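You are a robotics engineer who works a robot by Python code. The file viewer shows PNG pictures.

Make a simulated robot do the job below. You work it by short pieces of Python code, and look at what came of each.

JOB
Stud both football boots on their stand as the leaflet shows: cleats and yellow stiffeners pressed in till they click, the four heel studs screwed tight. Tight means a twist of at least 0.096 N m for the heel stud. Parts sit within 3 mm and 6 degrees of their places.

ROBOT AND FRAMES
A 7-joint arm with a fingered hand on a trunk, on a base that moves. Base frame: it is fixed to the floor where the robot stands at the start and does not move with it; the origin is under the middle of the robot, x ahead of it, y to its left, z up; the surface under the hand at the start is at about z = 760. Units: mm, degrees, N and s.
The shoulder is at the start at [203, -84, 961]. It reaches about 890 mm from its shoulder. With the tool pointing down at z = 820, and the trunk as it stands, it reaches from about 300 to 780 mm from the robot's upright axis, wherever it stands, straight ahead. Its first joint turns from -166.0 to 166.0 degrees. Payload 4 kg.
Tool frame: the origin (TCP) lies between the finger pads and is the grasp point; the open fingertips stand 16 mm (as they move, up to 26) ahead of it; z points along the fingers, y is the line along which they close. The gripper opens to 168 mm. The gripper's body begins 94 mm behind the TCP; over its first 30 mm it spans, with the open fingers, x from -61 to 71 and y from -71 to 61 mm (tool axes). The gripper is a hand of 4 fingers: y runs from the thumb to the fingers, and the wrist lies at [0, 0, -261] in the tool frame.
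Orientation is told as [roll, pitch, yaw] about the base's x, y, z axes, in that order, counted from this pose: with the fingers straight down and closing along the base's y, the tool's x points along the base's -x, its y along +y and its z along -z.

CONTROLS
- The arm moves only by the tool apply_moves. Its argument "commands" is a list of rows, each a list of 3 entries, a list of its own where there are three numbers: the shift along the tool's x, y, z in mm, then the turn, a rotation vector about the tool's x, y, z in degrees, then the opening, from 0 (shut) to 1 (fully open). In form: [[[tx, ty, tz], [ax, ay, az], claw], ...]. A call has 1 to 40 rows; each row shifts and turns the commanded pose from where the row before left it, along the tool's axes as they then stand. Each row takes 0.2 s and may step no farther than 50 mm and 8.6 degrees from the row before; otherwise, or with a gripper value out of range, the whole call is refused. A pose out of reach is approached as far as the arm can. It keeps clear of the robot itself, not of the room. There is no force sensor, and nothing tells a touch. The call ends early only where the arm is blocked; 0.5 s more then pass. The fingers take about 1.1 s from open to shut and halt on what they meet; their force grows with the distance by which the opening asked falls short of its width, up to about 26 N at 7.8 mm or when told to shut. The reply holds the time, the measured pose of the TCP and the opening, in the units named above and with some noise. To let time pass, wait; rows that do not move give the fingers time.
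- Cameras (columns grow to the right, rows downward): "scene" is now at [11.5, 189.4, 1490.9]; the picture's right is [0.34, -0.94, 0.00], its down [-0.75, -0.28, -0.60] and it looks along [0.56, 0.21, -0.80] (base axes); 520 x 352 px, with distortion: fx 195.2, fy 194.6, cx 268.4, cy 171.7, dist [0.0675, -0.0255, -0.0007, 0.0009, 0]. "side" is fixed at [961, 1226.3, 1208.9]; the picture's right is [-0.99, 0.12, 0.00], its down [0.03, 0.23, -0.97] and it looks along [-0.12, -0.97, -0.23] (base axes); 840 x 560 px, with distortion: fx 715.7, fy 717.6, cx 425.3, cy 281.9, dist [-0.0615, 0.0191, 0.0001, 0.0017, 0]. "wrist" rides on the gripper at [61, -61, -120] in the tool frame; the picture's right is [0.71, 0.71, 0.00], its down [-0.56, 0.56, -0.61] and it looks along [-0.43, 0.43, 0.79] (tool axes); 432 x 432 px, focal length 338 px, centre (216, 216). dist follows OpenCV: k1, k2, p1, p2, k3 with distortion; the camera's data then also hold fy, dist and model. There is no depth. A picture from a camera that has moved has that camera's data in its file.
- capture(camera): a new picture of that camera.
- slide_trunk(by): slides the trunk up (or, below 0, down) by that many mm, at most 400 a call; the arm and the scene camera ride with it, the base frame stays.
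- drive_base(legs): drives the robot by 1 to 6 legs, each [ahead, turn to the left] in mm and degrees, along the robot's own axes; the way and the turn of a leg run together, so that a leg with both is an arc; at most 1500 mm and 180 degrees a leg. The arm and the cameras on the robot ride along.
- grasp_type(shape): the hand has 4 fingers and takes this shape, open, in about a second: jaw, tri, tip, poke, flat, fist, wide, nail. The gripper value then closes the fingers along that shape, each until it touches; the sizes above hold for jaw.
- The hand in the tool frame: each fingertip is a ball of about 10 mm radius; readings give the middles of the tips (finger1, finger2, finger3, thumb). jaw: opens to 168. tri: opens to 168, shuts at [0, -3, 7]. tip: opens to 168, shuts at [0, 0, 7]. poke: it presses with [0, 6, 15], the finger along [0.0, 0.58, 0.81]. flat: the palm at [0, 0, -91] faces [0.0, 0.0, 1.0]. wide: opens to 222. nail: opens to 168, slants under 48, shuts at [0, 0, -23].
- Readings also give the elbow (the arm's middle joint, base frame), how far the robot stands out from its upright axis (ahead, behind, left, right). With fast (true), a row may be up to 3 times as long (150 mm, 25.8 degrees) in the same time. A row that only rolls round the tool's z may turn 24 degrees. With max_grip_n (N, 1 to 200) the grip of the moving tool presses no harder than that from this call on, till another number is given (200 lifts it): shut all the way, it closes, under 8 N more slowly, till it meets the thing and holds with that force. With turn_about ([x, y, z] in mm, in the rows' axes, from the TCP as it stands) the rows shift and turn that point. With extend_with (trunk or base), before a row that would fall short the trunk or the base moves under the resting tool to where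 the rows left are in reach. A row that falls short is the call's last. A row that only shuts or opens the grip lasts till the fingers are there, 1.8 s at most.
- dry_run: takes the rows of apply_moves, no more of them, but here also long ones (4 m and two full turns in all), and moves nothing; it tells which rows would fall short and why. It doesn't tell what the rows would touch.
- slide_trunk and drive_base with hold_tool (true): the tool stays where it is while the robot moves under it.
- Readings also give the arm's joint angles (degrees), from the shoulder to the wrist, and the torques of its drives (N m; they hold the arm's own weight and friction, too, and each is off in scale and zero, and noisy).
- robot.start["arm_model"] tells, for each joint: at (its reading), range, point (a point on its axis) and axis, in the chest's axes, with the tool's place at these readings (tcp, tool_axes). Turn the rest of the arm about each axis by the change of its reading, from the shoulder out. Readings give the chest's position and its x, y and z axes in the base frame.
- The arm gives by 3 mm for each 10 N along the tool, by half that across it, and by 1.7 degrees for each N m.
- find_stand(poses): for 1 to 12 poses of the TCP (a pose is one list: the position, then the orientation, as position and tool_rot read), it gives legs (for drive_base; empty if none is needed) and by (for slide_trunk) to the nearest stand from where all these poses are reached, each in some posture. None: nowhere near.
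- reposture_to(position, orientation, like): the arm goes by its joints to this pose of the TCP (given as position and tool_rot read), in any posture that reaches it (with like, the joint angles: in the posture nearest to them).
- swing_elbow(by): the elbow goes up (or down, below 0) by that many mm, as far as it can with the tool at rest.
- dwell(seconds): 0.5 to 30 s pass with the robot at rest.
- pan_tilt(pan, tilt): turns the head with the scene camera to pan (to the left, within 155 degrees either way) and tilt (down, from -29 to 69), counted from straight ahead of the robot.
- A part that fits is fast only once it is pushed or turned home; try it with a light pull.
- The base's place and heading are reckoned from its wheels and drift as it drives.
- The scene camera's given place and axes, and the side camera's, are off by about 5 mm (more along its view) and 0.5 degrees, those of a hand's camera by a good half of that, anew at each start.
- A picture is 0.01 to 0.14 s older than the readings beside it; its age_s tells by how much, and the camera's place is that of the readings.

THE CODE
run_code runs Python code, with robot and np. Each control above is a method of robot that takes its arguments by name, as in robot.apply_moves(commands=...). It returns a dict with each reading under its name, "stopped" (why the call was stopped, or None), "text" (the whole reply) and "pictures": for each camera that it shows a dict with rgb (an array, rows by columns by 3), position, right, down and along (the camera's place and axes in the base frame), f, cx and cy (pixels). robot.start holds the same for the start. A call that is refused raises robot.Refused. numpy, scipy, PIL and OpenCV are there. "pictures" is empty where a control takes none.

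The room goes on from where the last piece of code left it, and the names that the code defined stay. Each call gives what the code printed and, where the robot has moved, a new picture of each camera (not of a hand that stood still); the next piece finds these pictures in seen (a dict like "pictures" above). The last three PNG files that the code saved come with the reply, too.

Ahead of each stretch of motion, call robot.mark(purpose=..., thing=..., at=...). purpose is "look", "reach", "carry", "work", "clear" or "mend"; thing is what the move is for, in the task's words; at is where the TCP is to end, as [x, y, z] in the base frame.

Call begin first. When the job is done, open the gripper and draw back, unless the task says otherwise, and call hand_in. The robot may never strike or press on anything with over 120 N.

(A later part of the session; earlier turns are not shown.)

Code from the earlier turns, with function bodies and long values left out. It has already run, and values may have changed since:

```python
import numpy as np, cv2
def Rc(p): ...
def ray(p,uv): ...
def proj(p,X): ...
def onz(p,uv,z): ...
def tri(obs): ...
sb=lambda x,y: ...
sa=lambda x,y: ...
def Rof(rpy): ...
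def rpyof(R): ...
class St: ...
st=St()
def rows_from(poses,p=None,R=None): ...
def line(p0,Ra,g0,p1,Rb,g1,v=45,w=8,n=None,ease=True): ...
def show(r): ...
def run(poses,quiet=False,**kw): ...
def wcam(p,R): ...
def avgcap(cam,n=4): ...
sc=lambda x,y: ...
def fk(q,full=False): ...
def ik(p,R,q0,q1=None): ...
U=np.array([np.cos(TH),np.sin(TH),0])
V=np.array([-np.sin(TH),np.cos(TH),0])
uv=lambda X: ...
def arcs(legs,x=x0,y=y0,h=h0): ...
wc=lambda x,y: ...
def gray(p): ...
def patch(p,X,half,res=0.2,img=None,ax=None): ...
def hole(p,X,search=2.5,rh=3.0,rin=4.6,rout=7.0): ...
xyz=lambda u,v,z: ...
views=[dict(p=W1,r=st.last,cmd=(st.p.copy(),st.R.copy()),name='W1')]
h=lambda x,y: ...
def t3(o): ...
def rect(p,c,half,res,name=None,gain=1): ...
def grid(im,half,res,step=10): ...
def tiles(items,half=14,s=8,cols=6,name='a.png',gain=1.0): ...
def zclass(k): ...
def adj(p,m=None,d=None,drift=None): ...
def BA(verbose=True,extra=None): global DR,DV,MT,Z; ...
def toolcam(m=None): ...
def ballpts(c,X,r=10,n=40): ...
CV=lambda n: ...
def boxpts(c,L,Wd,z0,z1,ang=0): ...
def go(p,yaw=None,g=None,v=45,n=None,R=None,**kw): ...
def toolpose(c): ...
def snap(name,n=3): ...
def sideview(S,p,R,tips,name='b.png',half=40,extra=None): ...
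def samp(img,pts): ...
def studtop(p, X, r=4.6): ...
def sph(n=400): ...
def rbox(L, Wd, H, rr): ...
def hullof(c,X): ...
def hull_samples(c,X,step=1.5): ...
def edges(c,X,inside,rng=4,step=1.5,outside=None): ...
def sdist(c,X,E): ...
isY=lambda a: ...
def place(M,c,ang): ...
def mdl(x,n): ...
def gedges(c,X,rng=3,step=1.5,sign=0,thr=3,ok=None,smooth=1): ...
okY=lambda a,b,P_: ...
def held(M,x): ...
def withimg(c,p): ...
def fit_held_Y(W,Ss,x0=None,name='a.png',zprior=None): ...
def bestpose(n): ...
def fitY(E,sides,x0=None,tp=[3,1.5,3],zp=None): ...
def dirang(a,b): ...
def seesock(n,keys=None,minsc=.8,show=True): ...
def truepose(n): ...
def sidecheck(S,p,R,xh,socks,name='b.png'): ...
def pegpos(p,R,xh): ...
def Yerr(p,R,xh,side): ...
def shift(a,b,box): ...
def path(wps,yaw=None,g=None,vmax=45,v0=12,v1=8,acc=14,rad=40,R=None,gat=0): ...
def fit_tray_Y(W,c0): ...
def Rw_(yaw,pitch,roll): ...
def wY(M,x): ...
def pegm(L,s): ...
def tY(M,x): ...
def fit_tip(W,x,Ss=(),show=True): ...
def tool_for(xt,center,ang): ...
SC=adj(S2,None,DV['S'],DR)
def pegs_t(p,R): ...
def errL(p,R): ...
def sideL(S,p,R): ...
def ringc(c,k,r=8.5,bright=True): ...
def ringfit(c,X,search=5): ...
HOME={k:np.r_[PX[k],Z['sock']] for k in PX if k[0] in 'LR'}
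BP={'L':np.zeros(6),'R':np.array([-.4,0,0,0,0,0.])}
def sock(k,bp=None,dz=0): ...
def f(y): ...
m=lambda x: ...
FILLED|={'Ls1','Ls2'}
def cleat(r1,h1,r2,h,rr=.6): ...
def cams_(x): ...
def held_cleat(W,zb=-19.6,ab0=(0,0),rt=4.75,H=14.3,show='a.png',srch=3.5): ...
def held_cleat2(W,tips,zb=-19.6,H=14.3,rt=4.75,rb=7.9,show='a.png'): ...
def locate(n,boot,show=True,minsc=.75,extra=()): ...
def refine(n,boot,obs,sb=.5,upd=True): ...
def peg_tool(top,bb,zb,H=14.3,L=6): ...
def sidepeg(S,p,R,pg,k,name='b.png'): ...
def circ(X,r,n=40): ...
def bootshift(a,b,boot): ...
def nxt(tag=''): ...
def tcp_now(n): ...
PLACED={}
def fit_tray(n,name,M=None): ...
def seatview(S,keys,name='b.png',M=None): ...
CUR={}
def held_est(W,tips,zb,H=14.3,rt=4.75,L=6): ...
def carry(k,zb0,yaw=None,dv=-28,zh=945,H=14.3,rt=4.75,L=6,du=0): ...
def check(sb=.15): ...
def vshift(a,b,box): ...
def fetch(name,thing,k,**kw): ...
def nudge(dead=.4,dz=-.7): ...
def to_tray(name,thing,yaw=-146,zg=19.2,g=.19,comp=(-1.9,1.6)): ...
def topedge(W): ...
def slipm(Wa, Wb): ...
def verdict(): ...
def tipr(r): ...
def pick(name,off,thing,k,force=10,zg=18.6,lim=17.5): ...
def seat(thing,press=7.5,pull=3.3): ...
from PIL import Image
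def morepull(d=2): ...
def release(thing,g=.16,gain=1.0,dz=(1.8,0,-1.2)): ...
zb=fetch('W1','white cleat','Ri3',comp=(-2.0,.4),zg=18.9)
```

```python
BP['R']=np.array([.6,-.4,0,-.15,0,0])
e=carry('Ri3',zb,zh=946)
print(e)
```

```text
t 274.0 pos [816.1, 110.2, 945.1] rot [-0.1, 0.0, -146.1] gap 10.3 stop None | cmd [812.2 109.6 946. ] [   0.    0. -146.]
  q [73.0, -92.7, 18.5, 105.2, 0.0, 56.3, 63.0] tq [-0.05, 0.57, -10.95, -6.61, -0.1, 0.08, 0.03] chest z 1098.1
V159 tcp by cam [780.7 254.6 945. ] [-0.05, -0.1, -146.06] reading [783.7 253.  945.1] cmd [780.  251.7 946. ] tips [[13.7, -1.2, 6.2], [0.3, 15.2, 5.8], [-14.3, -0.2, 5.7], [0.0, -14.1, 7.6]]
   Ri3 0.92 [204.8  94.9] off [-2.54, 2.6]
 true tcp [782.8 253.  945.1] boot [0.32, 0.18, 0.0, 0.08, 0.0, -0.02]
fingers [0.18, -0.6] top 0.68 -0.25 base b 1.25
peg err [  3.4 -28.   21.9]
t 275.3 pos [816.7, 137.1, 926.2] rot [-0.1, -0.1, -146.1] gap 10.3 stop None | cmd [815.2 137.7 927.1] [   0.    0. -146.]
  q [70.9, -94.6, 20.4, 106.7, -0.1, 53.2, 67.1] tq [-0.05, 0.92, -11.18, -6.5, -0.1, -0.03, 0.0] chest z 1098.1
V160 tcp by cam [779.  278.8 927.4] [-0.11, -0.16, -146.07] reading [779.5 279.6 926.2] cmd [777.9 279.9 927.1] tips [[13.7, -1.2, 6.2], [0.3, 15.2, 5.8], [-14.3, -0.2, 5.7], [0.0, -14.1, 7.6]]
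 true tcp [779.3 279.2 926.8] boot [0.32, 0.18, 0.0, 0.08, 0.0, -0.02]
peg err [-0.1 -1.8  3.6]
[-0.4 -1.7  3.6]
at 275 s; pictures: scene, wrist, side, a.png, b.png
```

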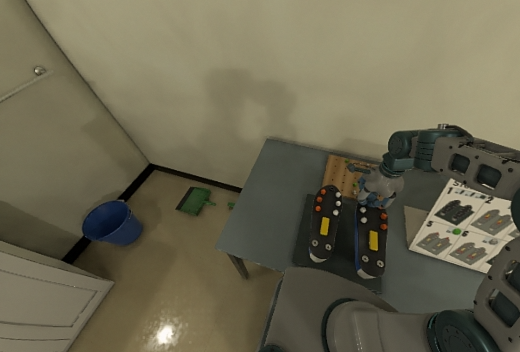

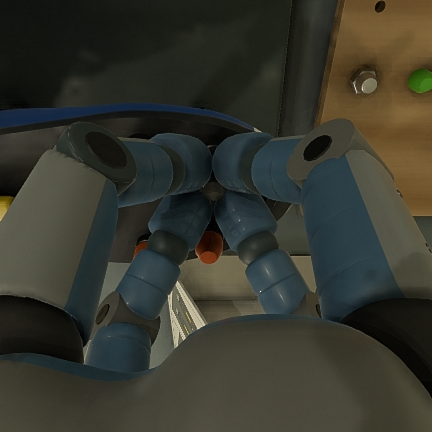

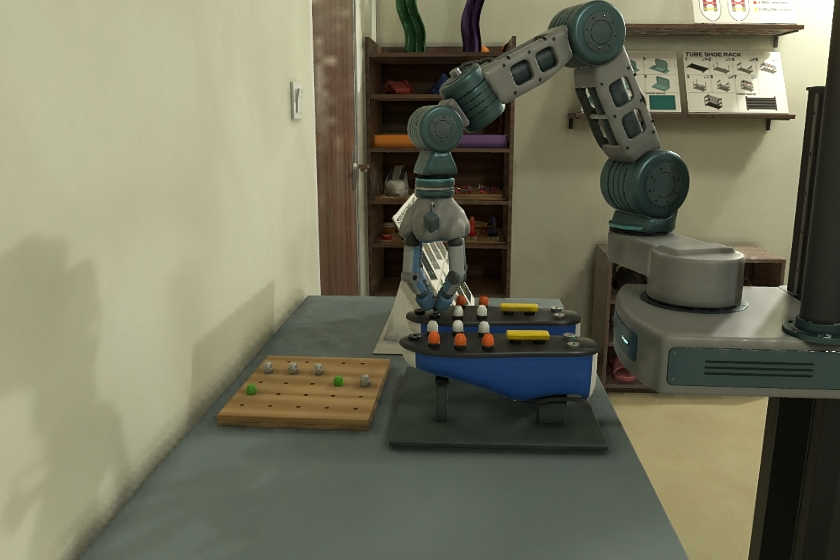

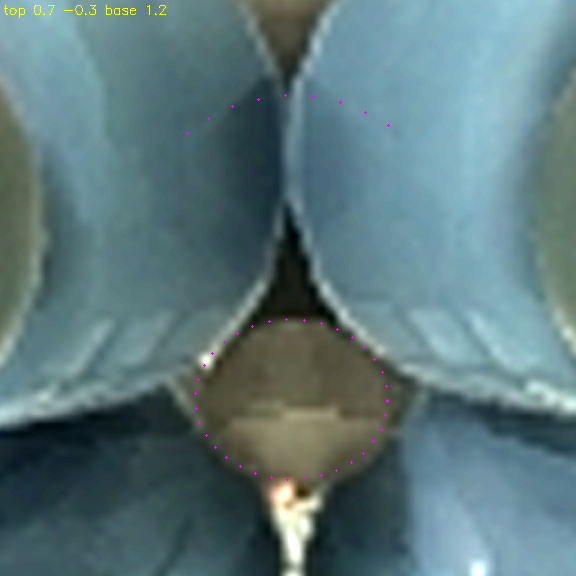

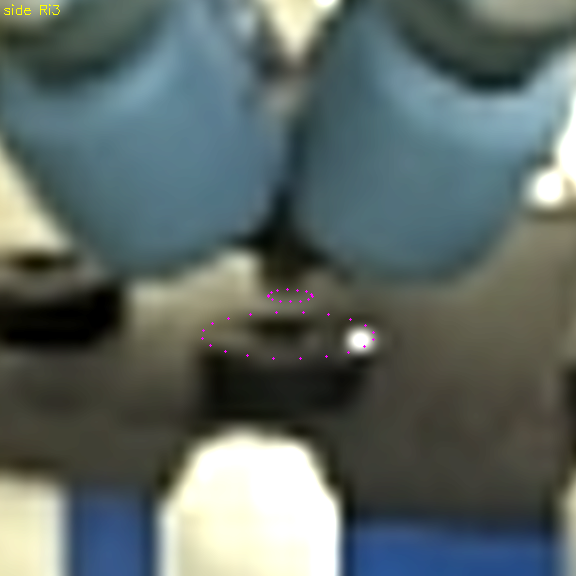

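```python
CUR['e']=-.1*U-1.6*V+[0,0,3.6]
seat('white cleat',pull=3.8)
```

```text
V161 tcp by cam [779.6 279.9 919. ] [-0.23, -0.2, -146.11] reading [778.7 282.2 918.5] cmd [778.  281.2 917.8] tips [[13.7, -1.2, 6.2], [0.3, 15.2, 5.8], [-14.3, -0.2, 5.7], [0.0, -14.1, 7.6]]
peg in by 4.5
t 277.6 pos [817.1, 138.8, 916.6] rot [-0.1, 0.1, -146.0] gap 10.9 stop None | cmd [815.5 139.  909.7] [   0.    0. -146.]
  q [70.5, -94.4, 21.8, 107.2, -0.2, 51.2, 67.3] tq [1.64, 1.46, -5.64, -2.33, 0.89, -0.61, 0.0] chest z 1098.2
V162 tcp by cam [779.  282.  917.4] [-0.16, 0.02, -146.06] reading [779.6 281.3 916.6] cmd [778.  281.2 909.7] tips [[13.7, -1.2, 6.2], [0.2, 14.3, 5.7], [-14.3, -0.2, 5.7], [0.0, -14.1, 7.6]]
pressed to -0.2
t 278.6 pos [818.2, 139.0, 920.6] rot [-0.2, -0.1, -146.3] gap 10.8 stop None | cmd [815.5 139.  921. ] [   0.    0. -146.]
  q [70.2, -94.0, 21.1, 107.0, -0.1, 52.2, 67.2] tq [-0.45, 0.22, -12.56, -7.31, 0.12, -0.43, 0.05] chest z 1097.3
V163 tcp by cam [781.4 280.5 920.1] [-0.18, -0.19, -146.17] reading [780.7 281.7 920.6] cmd [778.  281.2 921. ] tips [[12.2, -0.2, 5.4], [-0.9, 12.5, 4.1], [-14.3, -0.2, 5.7], [0.0, -14.1, 7.6]]
pulled to 3.2
boot under press [('toe', (-0.49, 0.49, 0.962)), ('stiff', (0.14, -0.0, 0.995)), ('heel', (0.06, -0.27, 0.975))]
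boot under pull  [('toe', (-0.47, -0.21, 0.979)), ('stiff', (0.07, -0.23, 0.99)), ('heel', (0.05, -0.33, 0.982))]
near edge (0.1, 0.999) cleat in hand (-1.65, 2.85, 0.627)
cleat vs free hold (px, - = drawn out): in (np.float64(-0.1), np.float64(0.96)) press (np.float64(0.7), np.float64(0.97)) pull (np.float64(-1.6), np.float64(0.55))
at 279 s; pictures: scene, wrist, side, b.png, c.png
```

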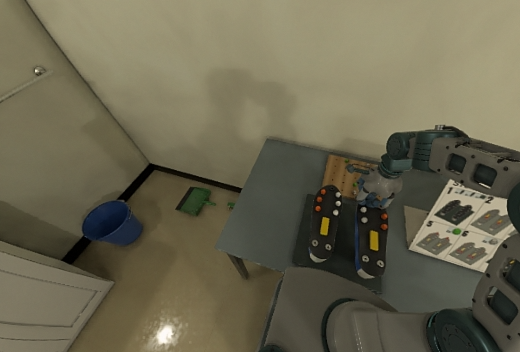

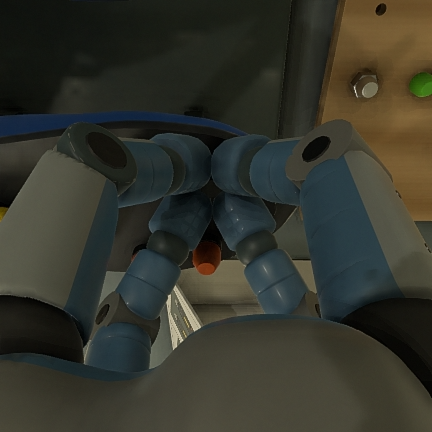

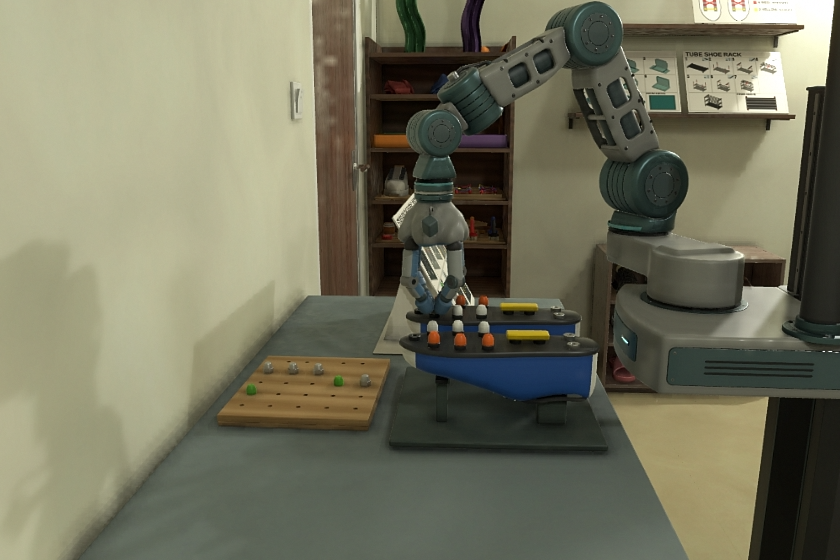

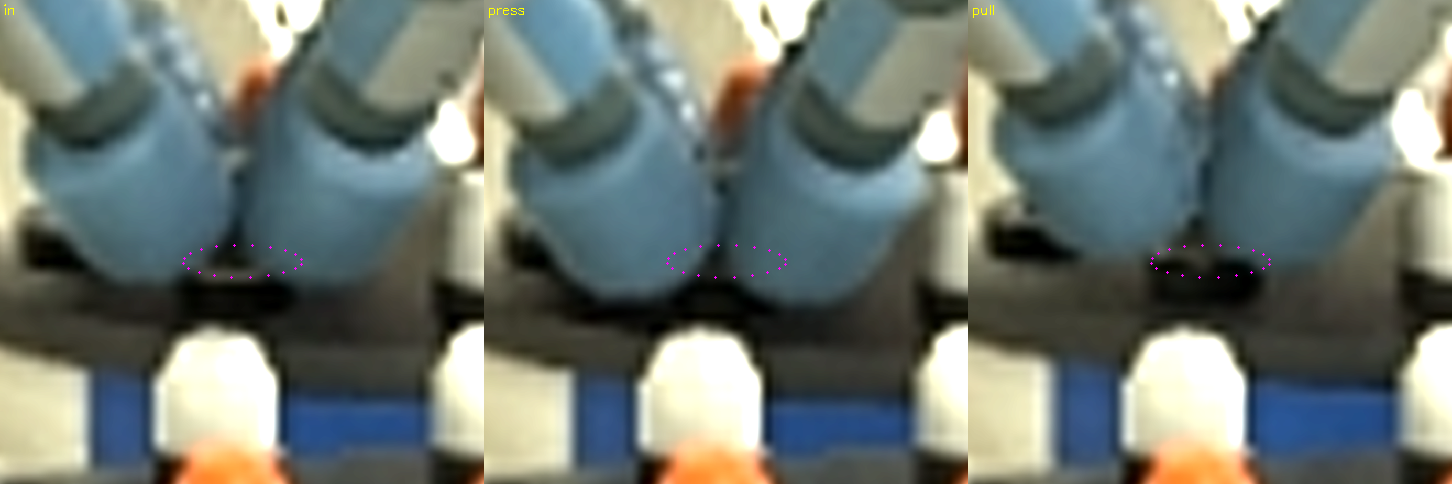

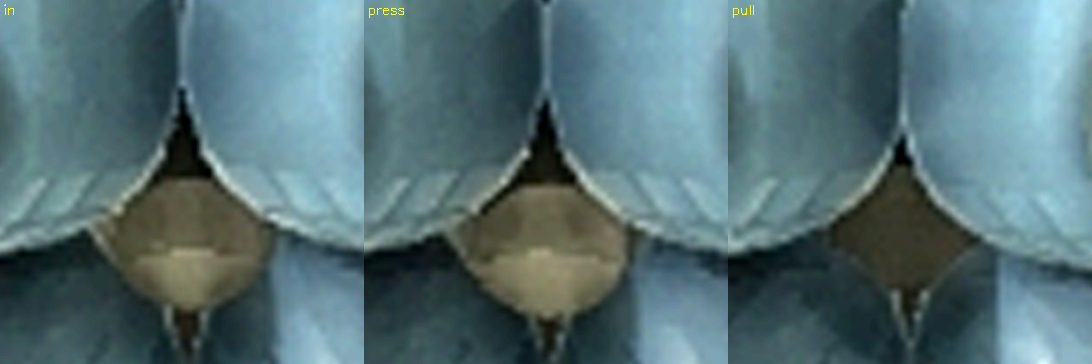

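```python
S=avgcap('side',12)
img=np.clip(255*(S['rgb'][320:455,385:615]/255*1.7)**.75,0,255).astype(np.uint8)
im=Image.fromarray(img).resize((230*6,135*6),Image.BICUBIC)
from PIL import ImageDraw
dr=ImageDraw.Draw(im)
for u_ in range(560,840,20):
    q=proj(SC,xyz(u_,400,770))[0];x,y=(q[0]-385+.5)*6,(q[1]-320+.5)*6;dr.line([x,y-5,x,y+5],fill='magenta');dr.text((x-8,y+8),str(u_),fill='yellow')
for k in ('Lg','Li3','Lo3'):
    X=HOME[k].copy();q=proj(SC,[X+[0,0,-z] for z in (0,60)]);dr.line([tuple((q[0]-[385,320]+.5)*6),tuple((q[1]-[385,320]+.5)*6)],fill='red')
im.save('a.png')
```

```text
at 279 s; pictures: a.png
```

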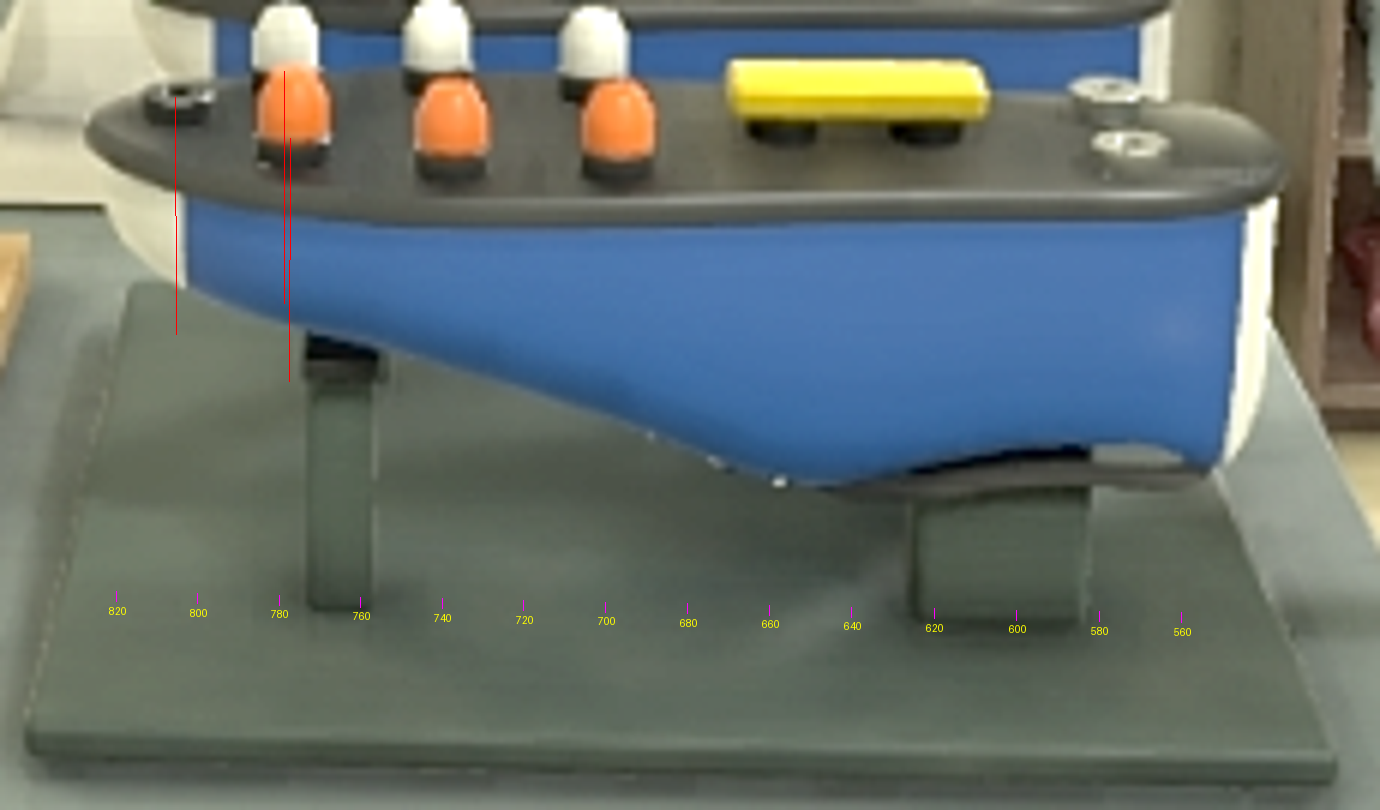

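```python
release('white cleat'); zb=fetch('G2','green cleat','Lg',comp=(-1.8,.4),zg=19.0)
```

```text
socket off home [1.9 0.4]
t 283.7 pos [972.6, 112.6, 795.7] rot [-0.1, -0.1, -146.2] gap 33.0 stop None | cmd [971.2 113.2 795.7] [   0.    0. -146.]
  q [54.1, -71.0, 56.5, 74.0, 0.0, 49.6, 60.2] tq [-1.02, -0.41, -15.55, -5.19, -0.22, -0.1, 0.08] chest z 1100.5
V164 tcp by cam [937.8 282.3 795.3] [-0.11, -0.17, -146.2] reading [937.3 283.1 795.7] cmd [935.8 283.4 795.7] tips [[25.1, 0.1, 5.9], [0.3, 25.0, 6.3], [-24.9, 0.6, 6.7], [-0.1, -25.2, 5.7]]
part - tcp [  0.1   0.3 -18.8]
seen part - tcp [ -0.6   0.1 -18.8] 116
L [('toe', (0.12, 0.02, 0.963)), ('side', (-0.19, -0.26, 0.993)), ('heel', (0.37, -0.04, 0.993))]
R [('toe', (-0.5, -0.01, 0.956)), ('stiff', (-0.04, 0.05, 0.996)), ('heel', (-0.2, -0.08, 0.973))]
V165 tcp by cam [938.5 284.2 797.1] [-0.11, -0.17, -146.08] reading [937.2 285.1 795.8] cmd [935.8 283.4 795.7] tips [[15.6, -0.4, 7.0], [0.0, 16.2, 7.3], [-14.8, -0.9, 7.6], [0.1, -14.7, 7.0]]
V166 tcp by cam [938.2 283.8 799. ] [-0.18, -0.17, -146.08] reading [936.5 283.5 799.4] cmd [935.8 283.4 799.7] tips [[14.0, 0.3, 6.6], [0.3, 15.9, 6.1], [-13.4, -0.1, 6.9], [0.5, -13.6, 6.4]]
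zb -19.27 slip px (0.16, 4.74, 0.822) (np.float64(0.2), np.float64(0.75))
at 286 s; pictures: scene, wrist, side, a.png, b.png, c.png
```

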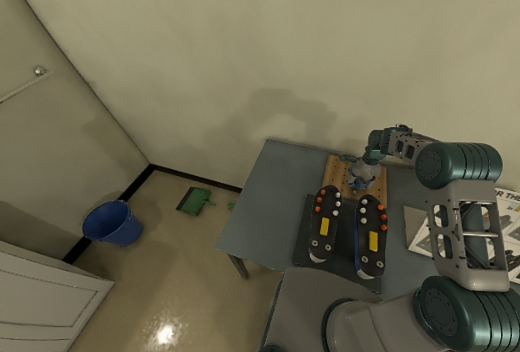

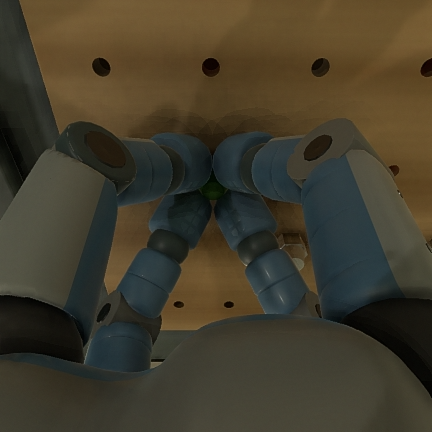

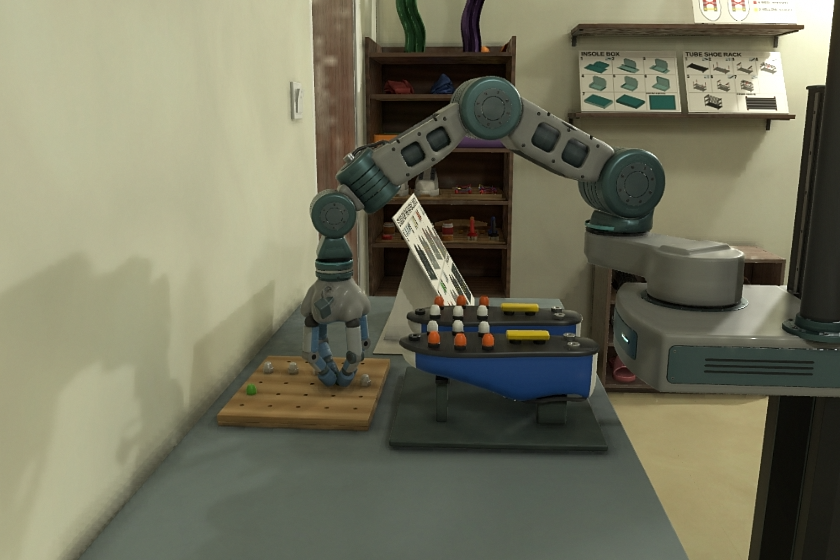

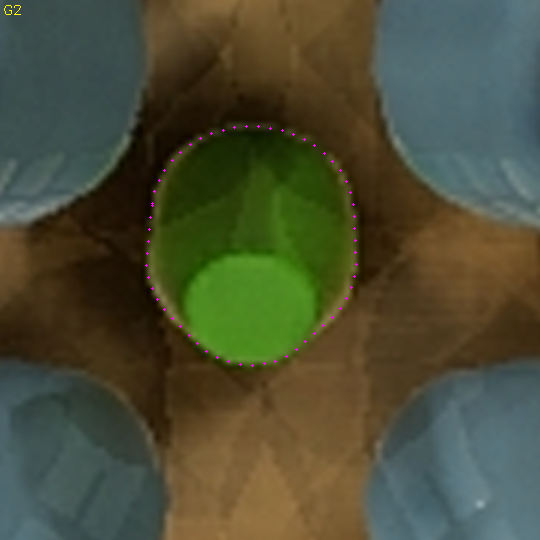

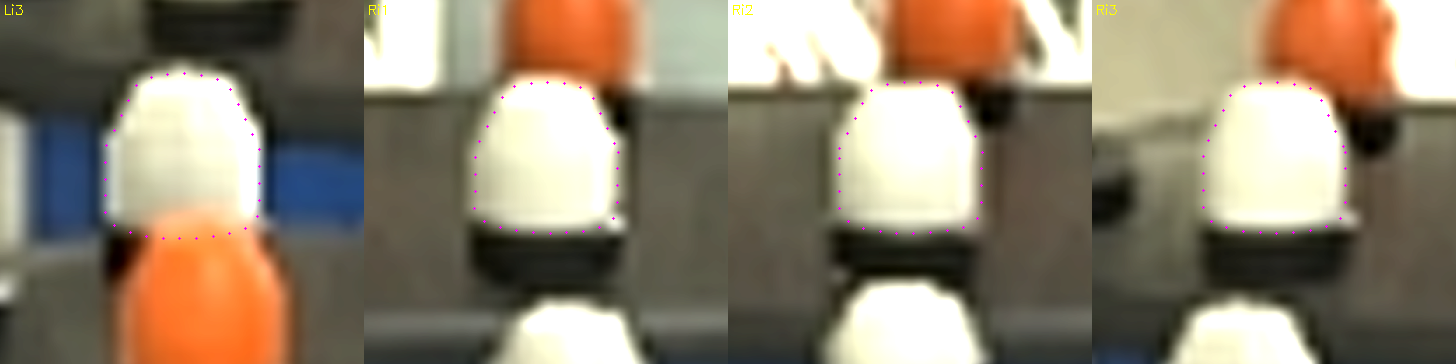

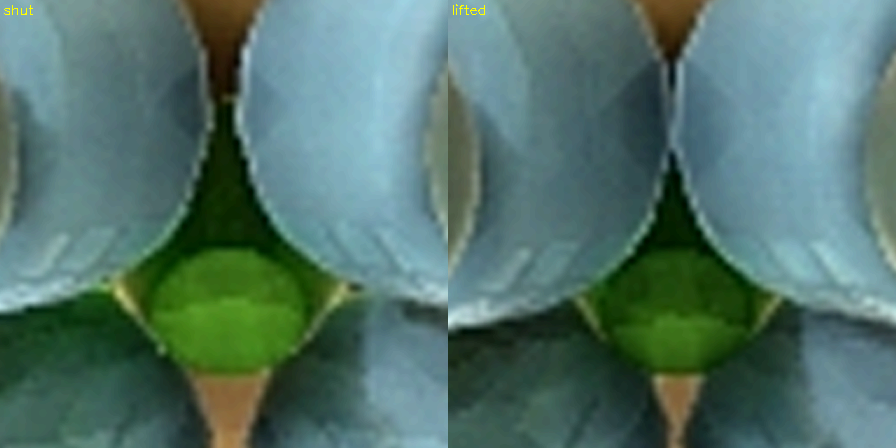

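```python
e=carry('Lg',zb,yaw=-101,zh=946)
print(e)
```

```text
t 288.5 pos [881.4, 222.8, 944.2] rot [-0.3, 0.1, -101.1] gap 10.7 stop None | cmd [878.1 223.  946. ] [   0.    0. -101.]
  q [58.7, -92.0, 28.9, 90.0, -0.4, 61.3, 31.8] tq [0.55, 0.03, -13.71, -6.43, -0.09, 0.03, 0.01] chest z 1102.4
V167 tcp by cam [827.6 376.2 946. ] [-0.32, 0.11, -101.14] reading [828.  375.4 944.2] cmd [824.7 375.  946. ] tips [[14.0, 0.3, 6.6], [0.3, 15.9, 6.1], [-13.9, -1.1, 5.6], [0.3, -13.5, 5.7]]
   Lg 0.91 [205.1  88.3] off [-1.21, 1.1]
 true tcp [828.3 375.5 945.4] boot [-0.65, -0.05, 0.0, 0.04, 0.0, 0.02]
fingers [0.88, -0.81] top 0.78 -0.26 base b 1.69
peg err [ 24.4 -19.7  22.3]
t 290.1 pos [860.4, 246.0, 927.5] rot [0.0, 0.0, -101.1] gap 10.9 stop None | cmd [859.6 246.3 926.9] [   0.    0. -101.]
  q [59.0, -96.2, 28.8, 94.3, -0.1, 57.1, 35.7] tq [0.03, 0.46, -13.17, -6.44, -0.11, 0.03, 0.03] chest z 1102.4
V168 tcp by cam [805.2 394.  926.6] [-0.13, -0.01, -101.2] reading [803.2 394.5 927.5] cmd [802.4 394.7 926.9] tips [[14.0, 0.3, 6.6], [0.3, 15.9, 6.1], [-13.9, -1.1, 5.6], [0.3, -13.5, 5.7]]
 true tcp [804.3 394.3 927.1] boot [-0.65, -0.05, 0.0, 0.04, 0.0, 0.02]
peg err [ 0.5 -1.   4. ]
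[ 0.3 -1.1  4. ]
at 290 s; pictures: scene, wrist, side, a.png, b.png
```

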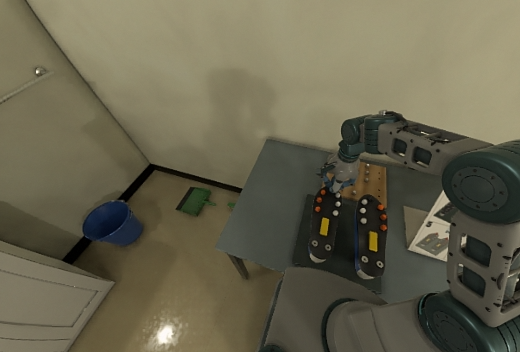

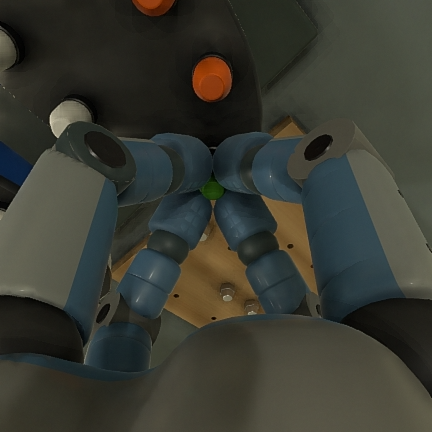

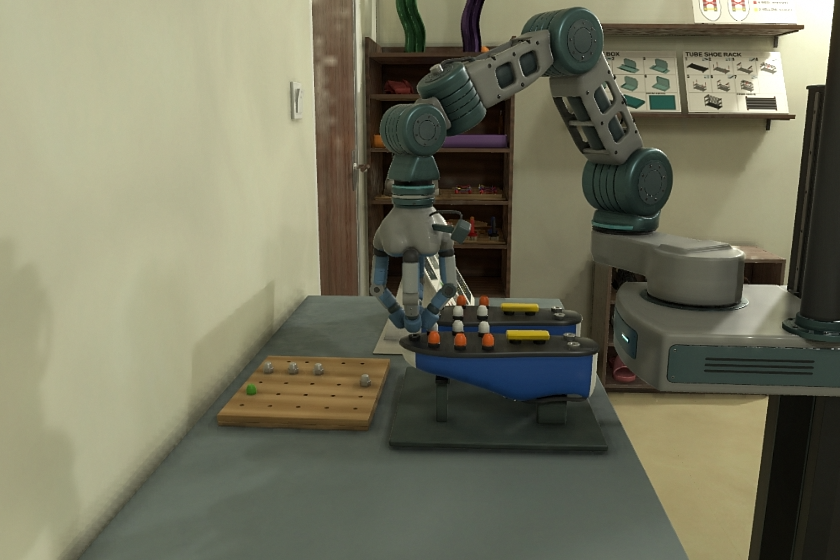

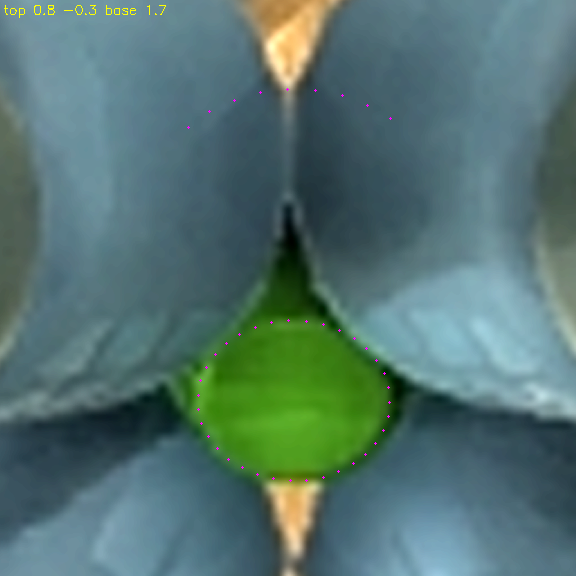

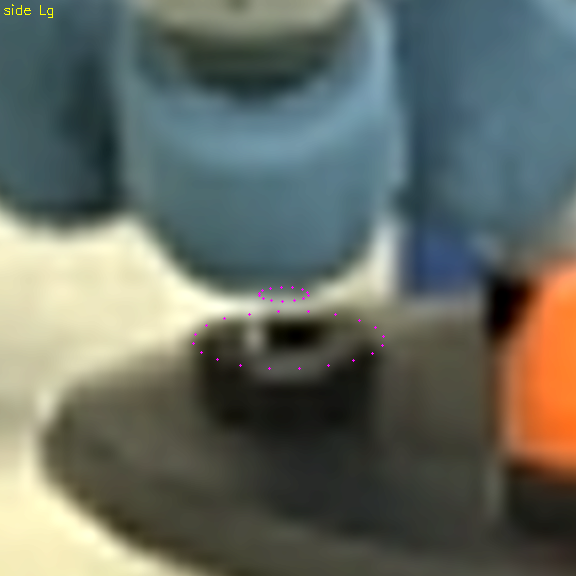

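```python
def insert(extra=.6):
    k,pg,e=CUR['k'],CUR['pg'],CUR['e'];zs=sock(k,dz=1.2)[2]-CUR['zb'];CUR['zs']=zs
    d=-e*[1,1,0];L=np.linalg.norm(d);p1=st.p+d*(max(L-.3,0)/max(L,1e-6));z0=st.p[2];zt=zs+extra
    zz=list(np.linspace(z0,zt,5)[1:])
    if L>1.3 and e[2]<4.5: zz=[z0-.3]+zz
    r=run([(np.r_[p1[:2],z],st.R,0) for z in zz],quiet=True);CUR['p1']=p1
    n=nxt();CUR['Wi']=snap(n,2);CUR['Si']=avgcap('side',3);p,R=tcp_now(n);depth=zs+6-p[2];print('peg in by',round(depth,1),bootshift(CUR['S'],CUR['Si'],k[0]))
    return depth
def press_to(dz,du,n=2):
    k,zs,p1=CUR['k'],CUR['zs'],CUR['p1'];T=np.r_[p1[:2],zs-dz]+du*U;p0=st.p.copy()
    r=run([(p0+(T-p0)*t,st.R,0) for t in np.linspace(0,1,n+1)[1:]]);nn=nxt();CUR['Wp']=snap(nn,2);CUR['Sp']=avgcap('side',3);p,R=tcp_now(nn)
    print('tcp',round(p[2]-zs,1),'load mm',round(p[2]-st.p[2],1),bootshift(CUR['S'],CUR['Sp'],k[0]),'cleat',slipm(CUR['W'],CUR['Wp']))
CUR['e']=.7*U-1.1*V+[0,0,4]
d=insert()
if d>2.6:
    robot.mark(purpose='work',thing='green cleat',at=(np.r_[CUR['p1'][:2],CUR['zs']-3]-1.2*U).tolist())
    press_to(2.5,-1.2)
```

```text
V169 tcp by cam [804.  395.3 918.4] [-0.09, 0.0, -101.22] reading [803.8 394.7 918.2] cmd [801.9 395.5 917.7] tips [[14.0, 0.3, 6.6], [0.3, 15.9, 6.1], [-14.3, 0.0, 6.4], [0.3, -13.5, 5.7]]
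peg in by 4.8 [('toe', (0.05, 0.49, 0.889)), ('side', (-0.02, 0.05, 1.0)), ('heel', (-0.02, -0.13, 0.999))]
t 292.6 pos [860.0, 247.1, 917.8] rot [0.0, 0.1, -101.2] gap 10.9 stop None | cmd [858.  247.5 914.6] [   0.    0. -101.]
  q [59.1, -96.5, 29.6, 95.2, -0.1, 55.2, 35.8] tq [-0.04, -0.06, -10.44, -4.12, -0.18, 0.25, 0.05] chest z 1103.1
V170 tcp by cam [803.  394.6 916.6] [0.04, 0.03, -101.2] reading [802.7 395.5 917.8] cmd [800.7 395.5 914.6] tips [[14.0, 0.3, 6.6], [0.3, 15.9, 6.1], [-13.9, 0.2, 5.1], [0.6, -12.6, 4.8]]
tcp 0.1 load mm 2.6 [('toe', (0.12, 0.44, 0.866)), ('side', (-0.0, 0.02, 1.0)), ('heel', (0.04, -0.14, 0.998))] cleat (np.float64(0.7), np.float64(0.86))
at 293 s; pictures: scene, wrist, side
```

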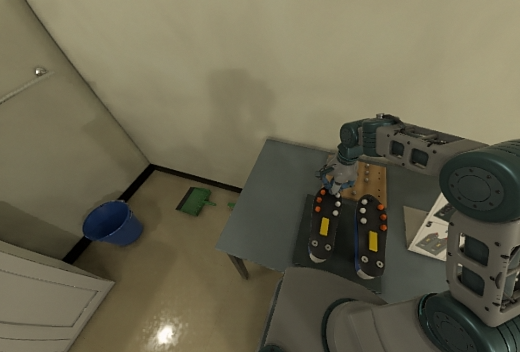

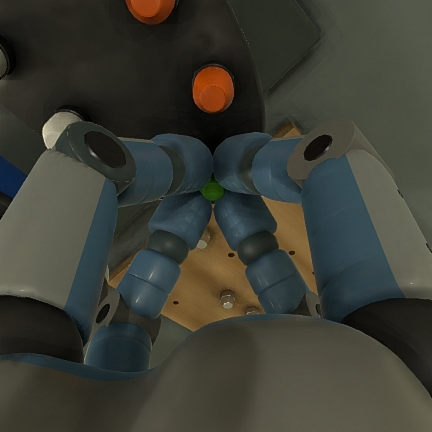

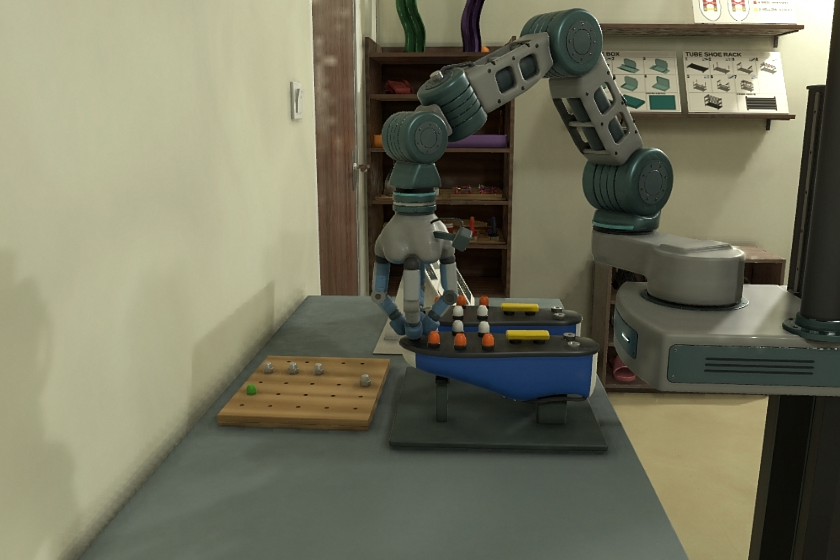

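```python
press_to(5.2,-2.0)
```

```text
t 293.5 pos [861.9, 245.9, 916.2] rot [0.0, 0.2, -101.2] gap 11.1 stop None | cmd [857.3 247.6 911.9] [   0.    0. -101.]
  q [59.0, -96.4, 29.8, 95.1, -0.1, 54.9, 35.8] tq [0.01, -0.55, -8.48, -2.44, -0.45, 0.48, 0.03] chest z 1103.1
V171 tcp by cam [804.4 396.3 917.2] [0.15, 0.18, -101.19] reading [804.7 394.6 916.2] cmd [799.9 395.5 911.9] tips [[14.0, 0.3, 6.6], [0.3, 15.9, 6.1], [-13.9, 0.2, 5.1], [0.6, -12.6, 4.8]]
tcp -0.4 load mm 4.8 [('toe', (-0.53, 0.97, 0.859)), ('side', (0.1, -0.28, 0.995)), ('heel', (-0.24, -3.29, 0.966))] cleat (np.float64(1.8), np.float64(0.91))
at 294 s; pictures: scene, wrist, side
```

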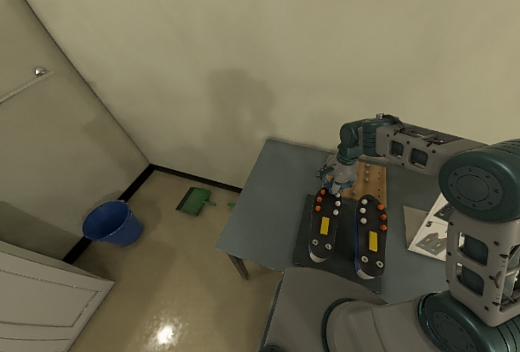

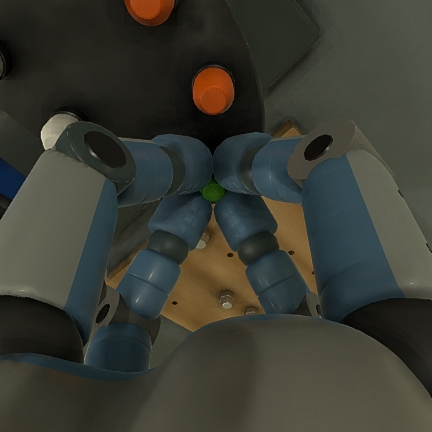

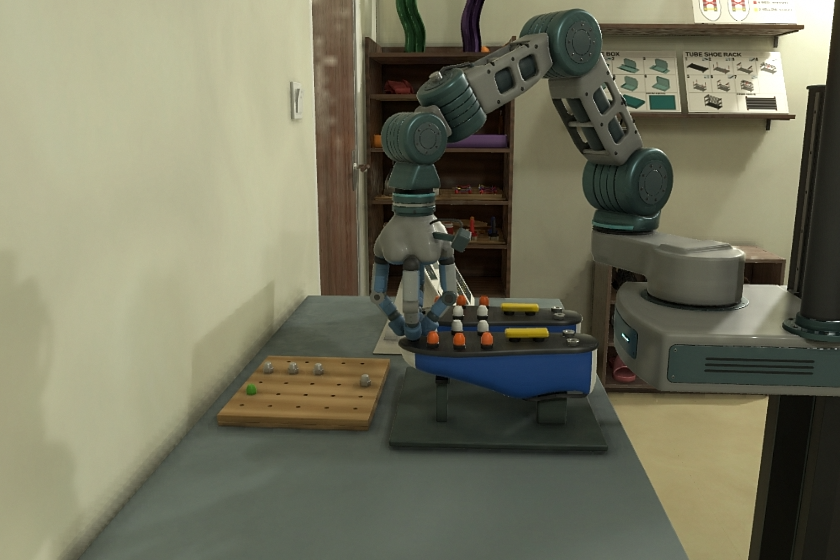

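```python
def pull_to(pull=3.6):
    k,zs,p1=CUR['k'],CUR['zs'],CUR['p1'];p0=st.p.copy();h=np.r_[p1[:2],zs]
    run([((p0+h)/2,st.R,0),(h+[0,0,.5],st.R,0),(h+[0,0,pull],st.R,0)]);n=nxt();CUR['Wu']=snap(n,2);CUR['Su']=avgcap('side',3);p,R=tcp_now(n);print('pulled to',round(p[2]-zs,1));verdict()
pull_to()
```

```text
t 294.7 pos [861.5, 246.4, 919.1] rot [-0.1, 0.0, -101.2] gap 10.6 stop None | cmd [859.2 247.3 920.7] [   0.    0. -101.]
  q [58.8, -96.0, 29.3, 95.0, -0.2, 55.8, 35.7] tq [0.41, 0.1, -13.7, -6.3, -0.02, 0.02, 0.03] chest z 1103.0
V172 tcp by cam [806.2 393.9 920.1] [-0.1, 0.01, -101.17] reading [804.3 395.1 919.1] cmd [801.9 395.5 920.7] tips [[14.0, 0.3, 6.6], [0.5, 14.0, 6.1], [-13.9, 0.2, 5.1], [0.6, -12.6, 4.8]]
pulled to 2.5
boot under press [('toe', (-0.53, 0.97, 0.859)), ('side', (0.1, -0.28, 0.995)), ('heel', (-0.24, -3.29, 0.966))]
boot under pull  [('toe', (-0.68, -0.53, 0.891)), ('side', (0.09, -0.53, 0.997)), ('heel', (-0.91, -0.03, 0.992))]
near edge (-1.05, 0.999) cleat in hand (-0.23, 0.66, 0.903)
cleat vs free hold (px, - = drawn out): in (np.float64(0.2), np.float64(0.95)) press (np.float64(1.8), np.float64(0.91)) pull (np.float64(-0.7), np.float64(0.78))
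at 295 s; pictures: scene, wrist, side, b.png, c.png
```

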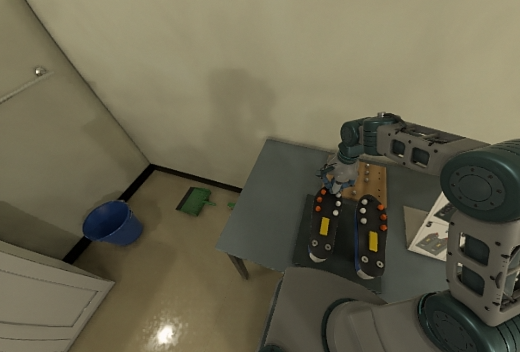

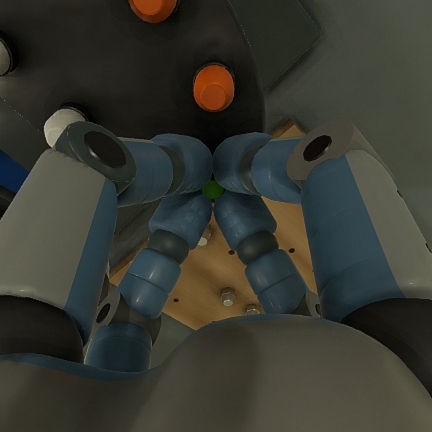

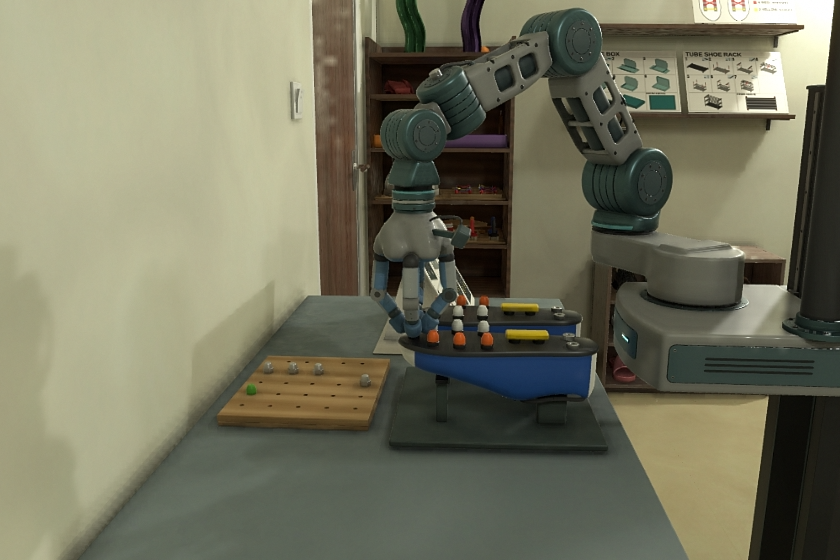

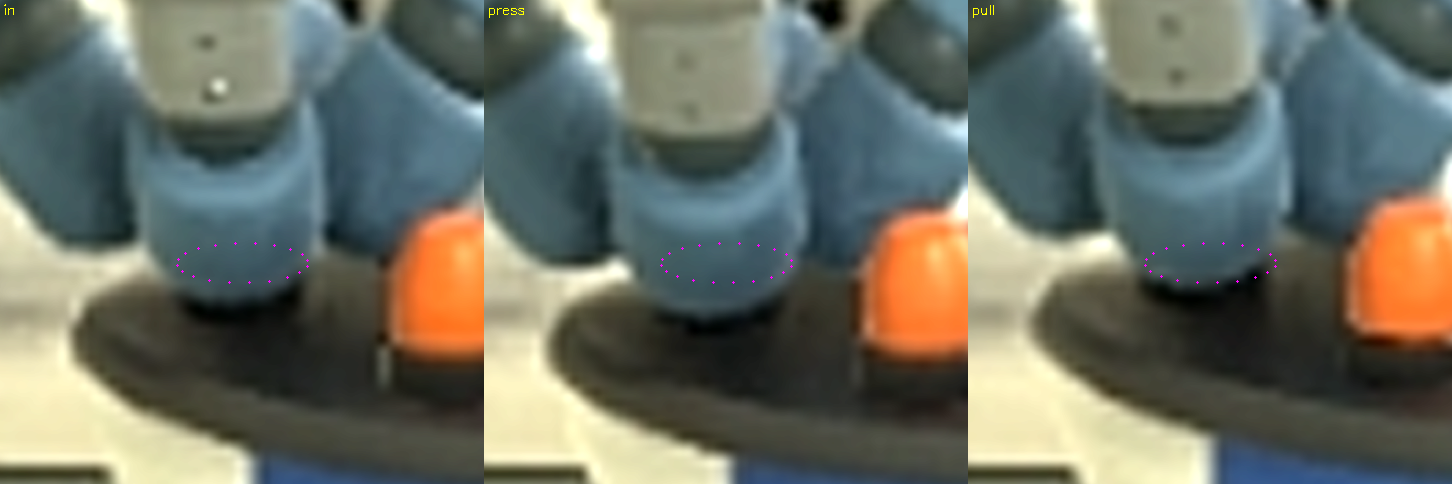

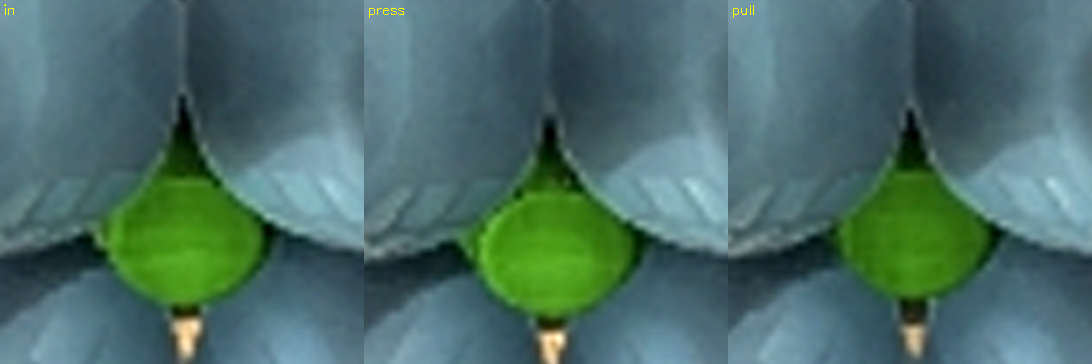

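```python
morepull(2.0)
```

```text
V173 tcp by cam [804.5 394.9 921.8] [-0.19, -0.03, -101.11] reading [802.1 394.5 921. ] cmd [801.9 395.5 922.7] tips [[14.0, 0.3, 6.6], [0.5, 14.0, 6.1], [-13.9, 0.2, 5.1], [0.6, -12.6, 4.8]]
pulled to 4.3
boot under press [('toe', (-0.53, 0.97, 0.859)), ('side', (0.1, -0.28, 0.995)), ('heel', (-0.24, -3.29, 0.966))]
boot under pull  [('toe', (0.12, -1.31, 0.888)), ('side', (0.21, -1.14, 0.99)), ('heel', (-0.2, 0.17, 0.994))]
near edge (-2.05, 0.999) cleat in hand (-0.37, 1.56, 0.833)
cleat vs free hold (px, - = drawn out): in (np.float64(0.2), np.float64(0.95)) press (np.float64(1.8), np.float64(0.91)) pull (np.float64(-0.5), np.float64(0.65))
at 295 s; pictures: scene, wrist, side, b.png, c.png
```

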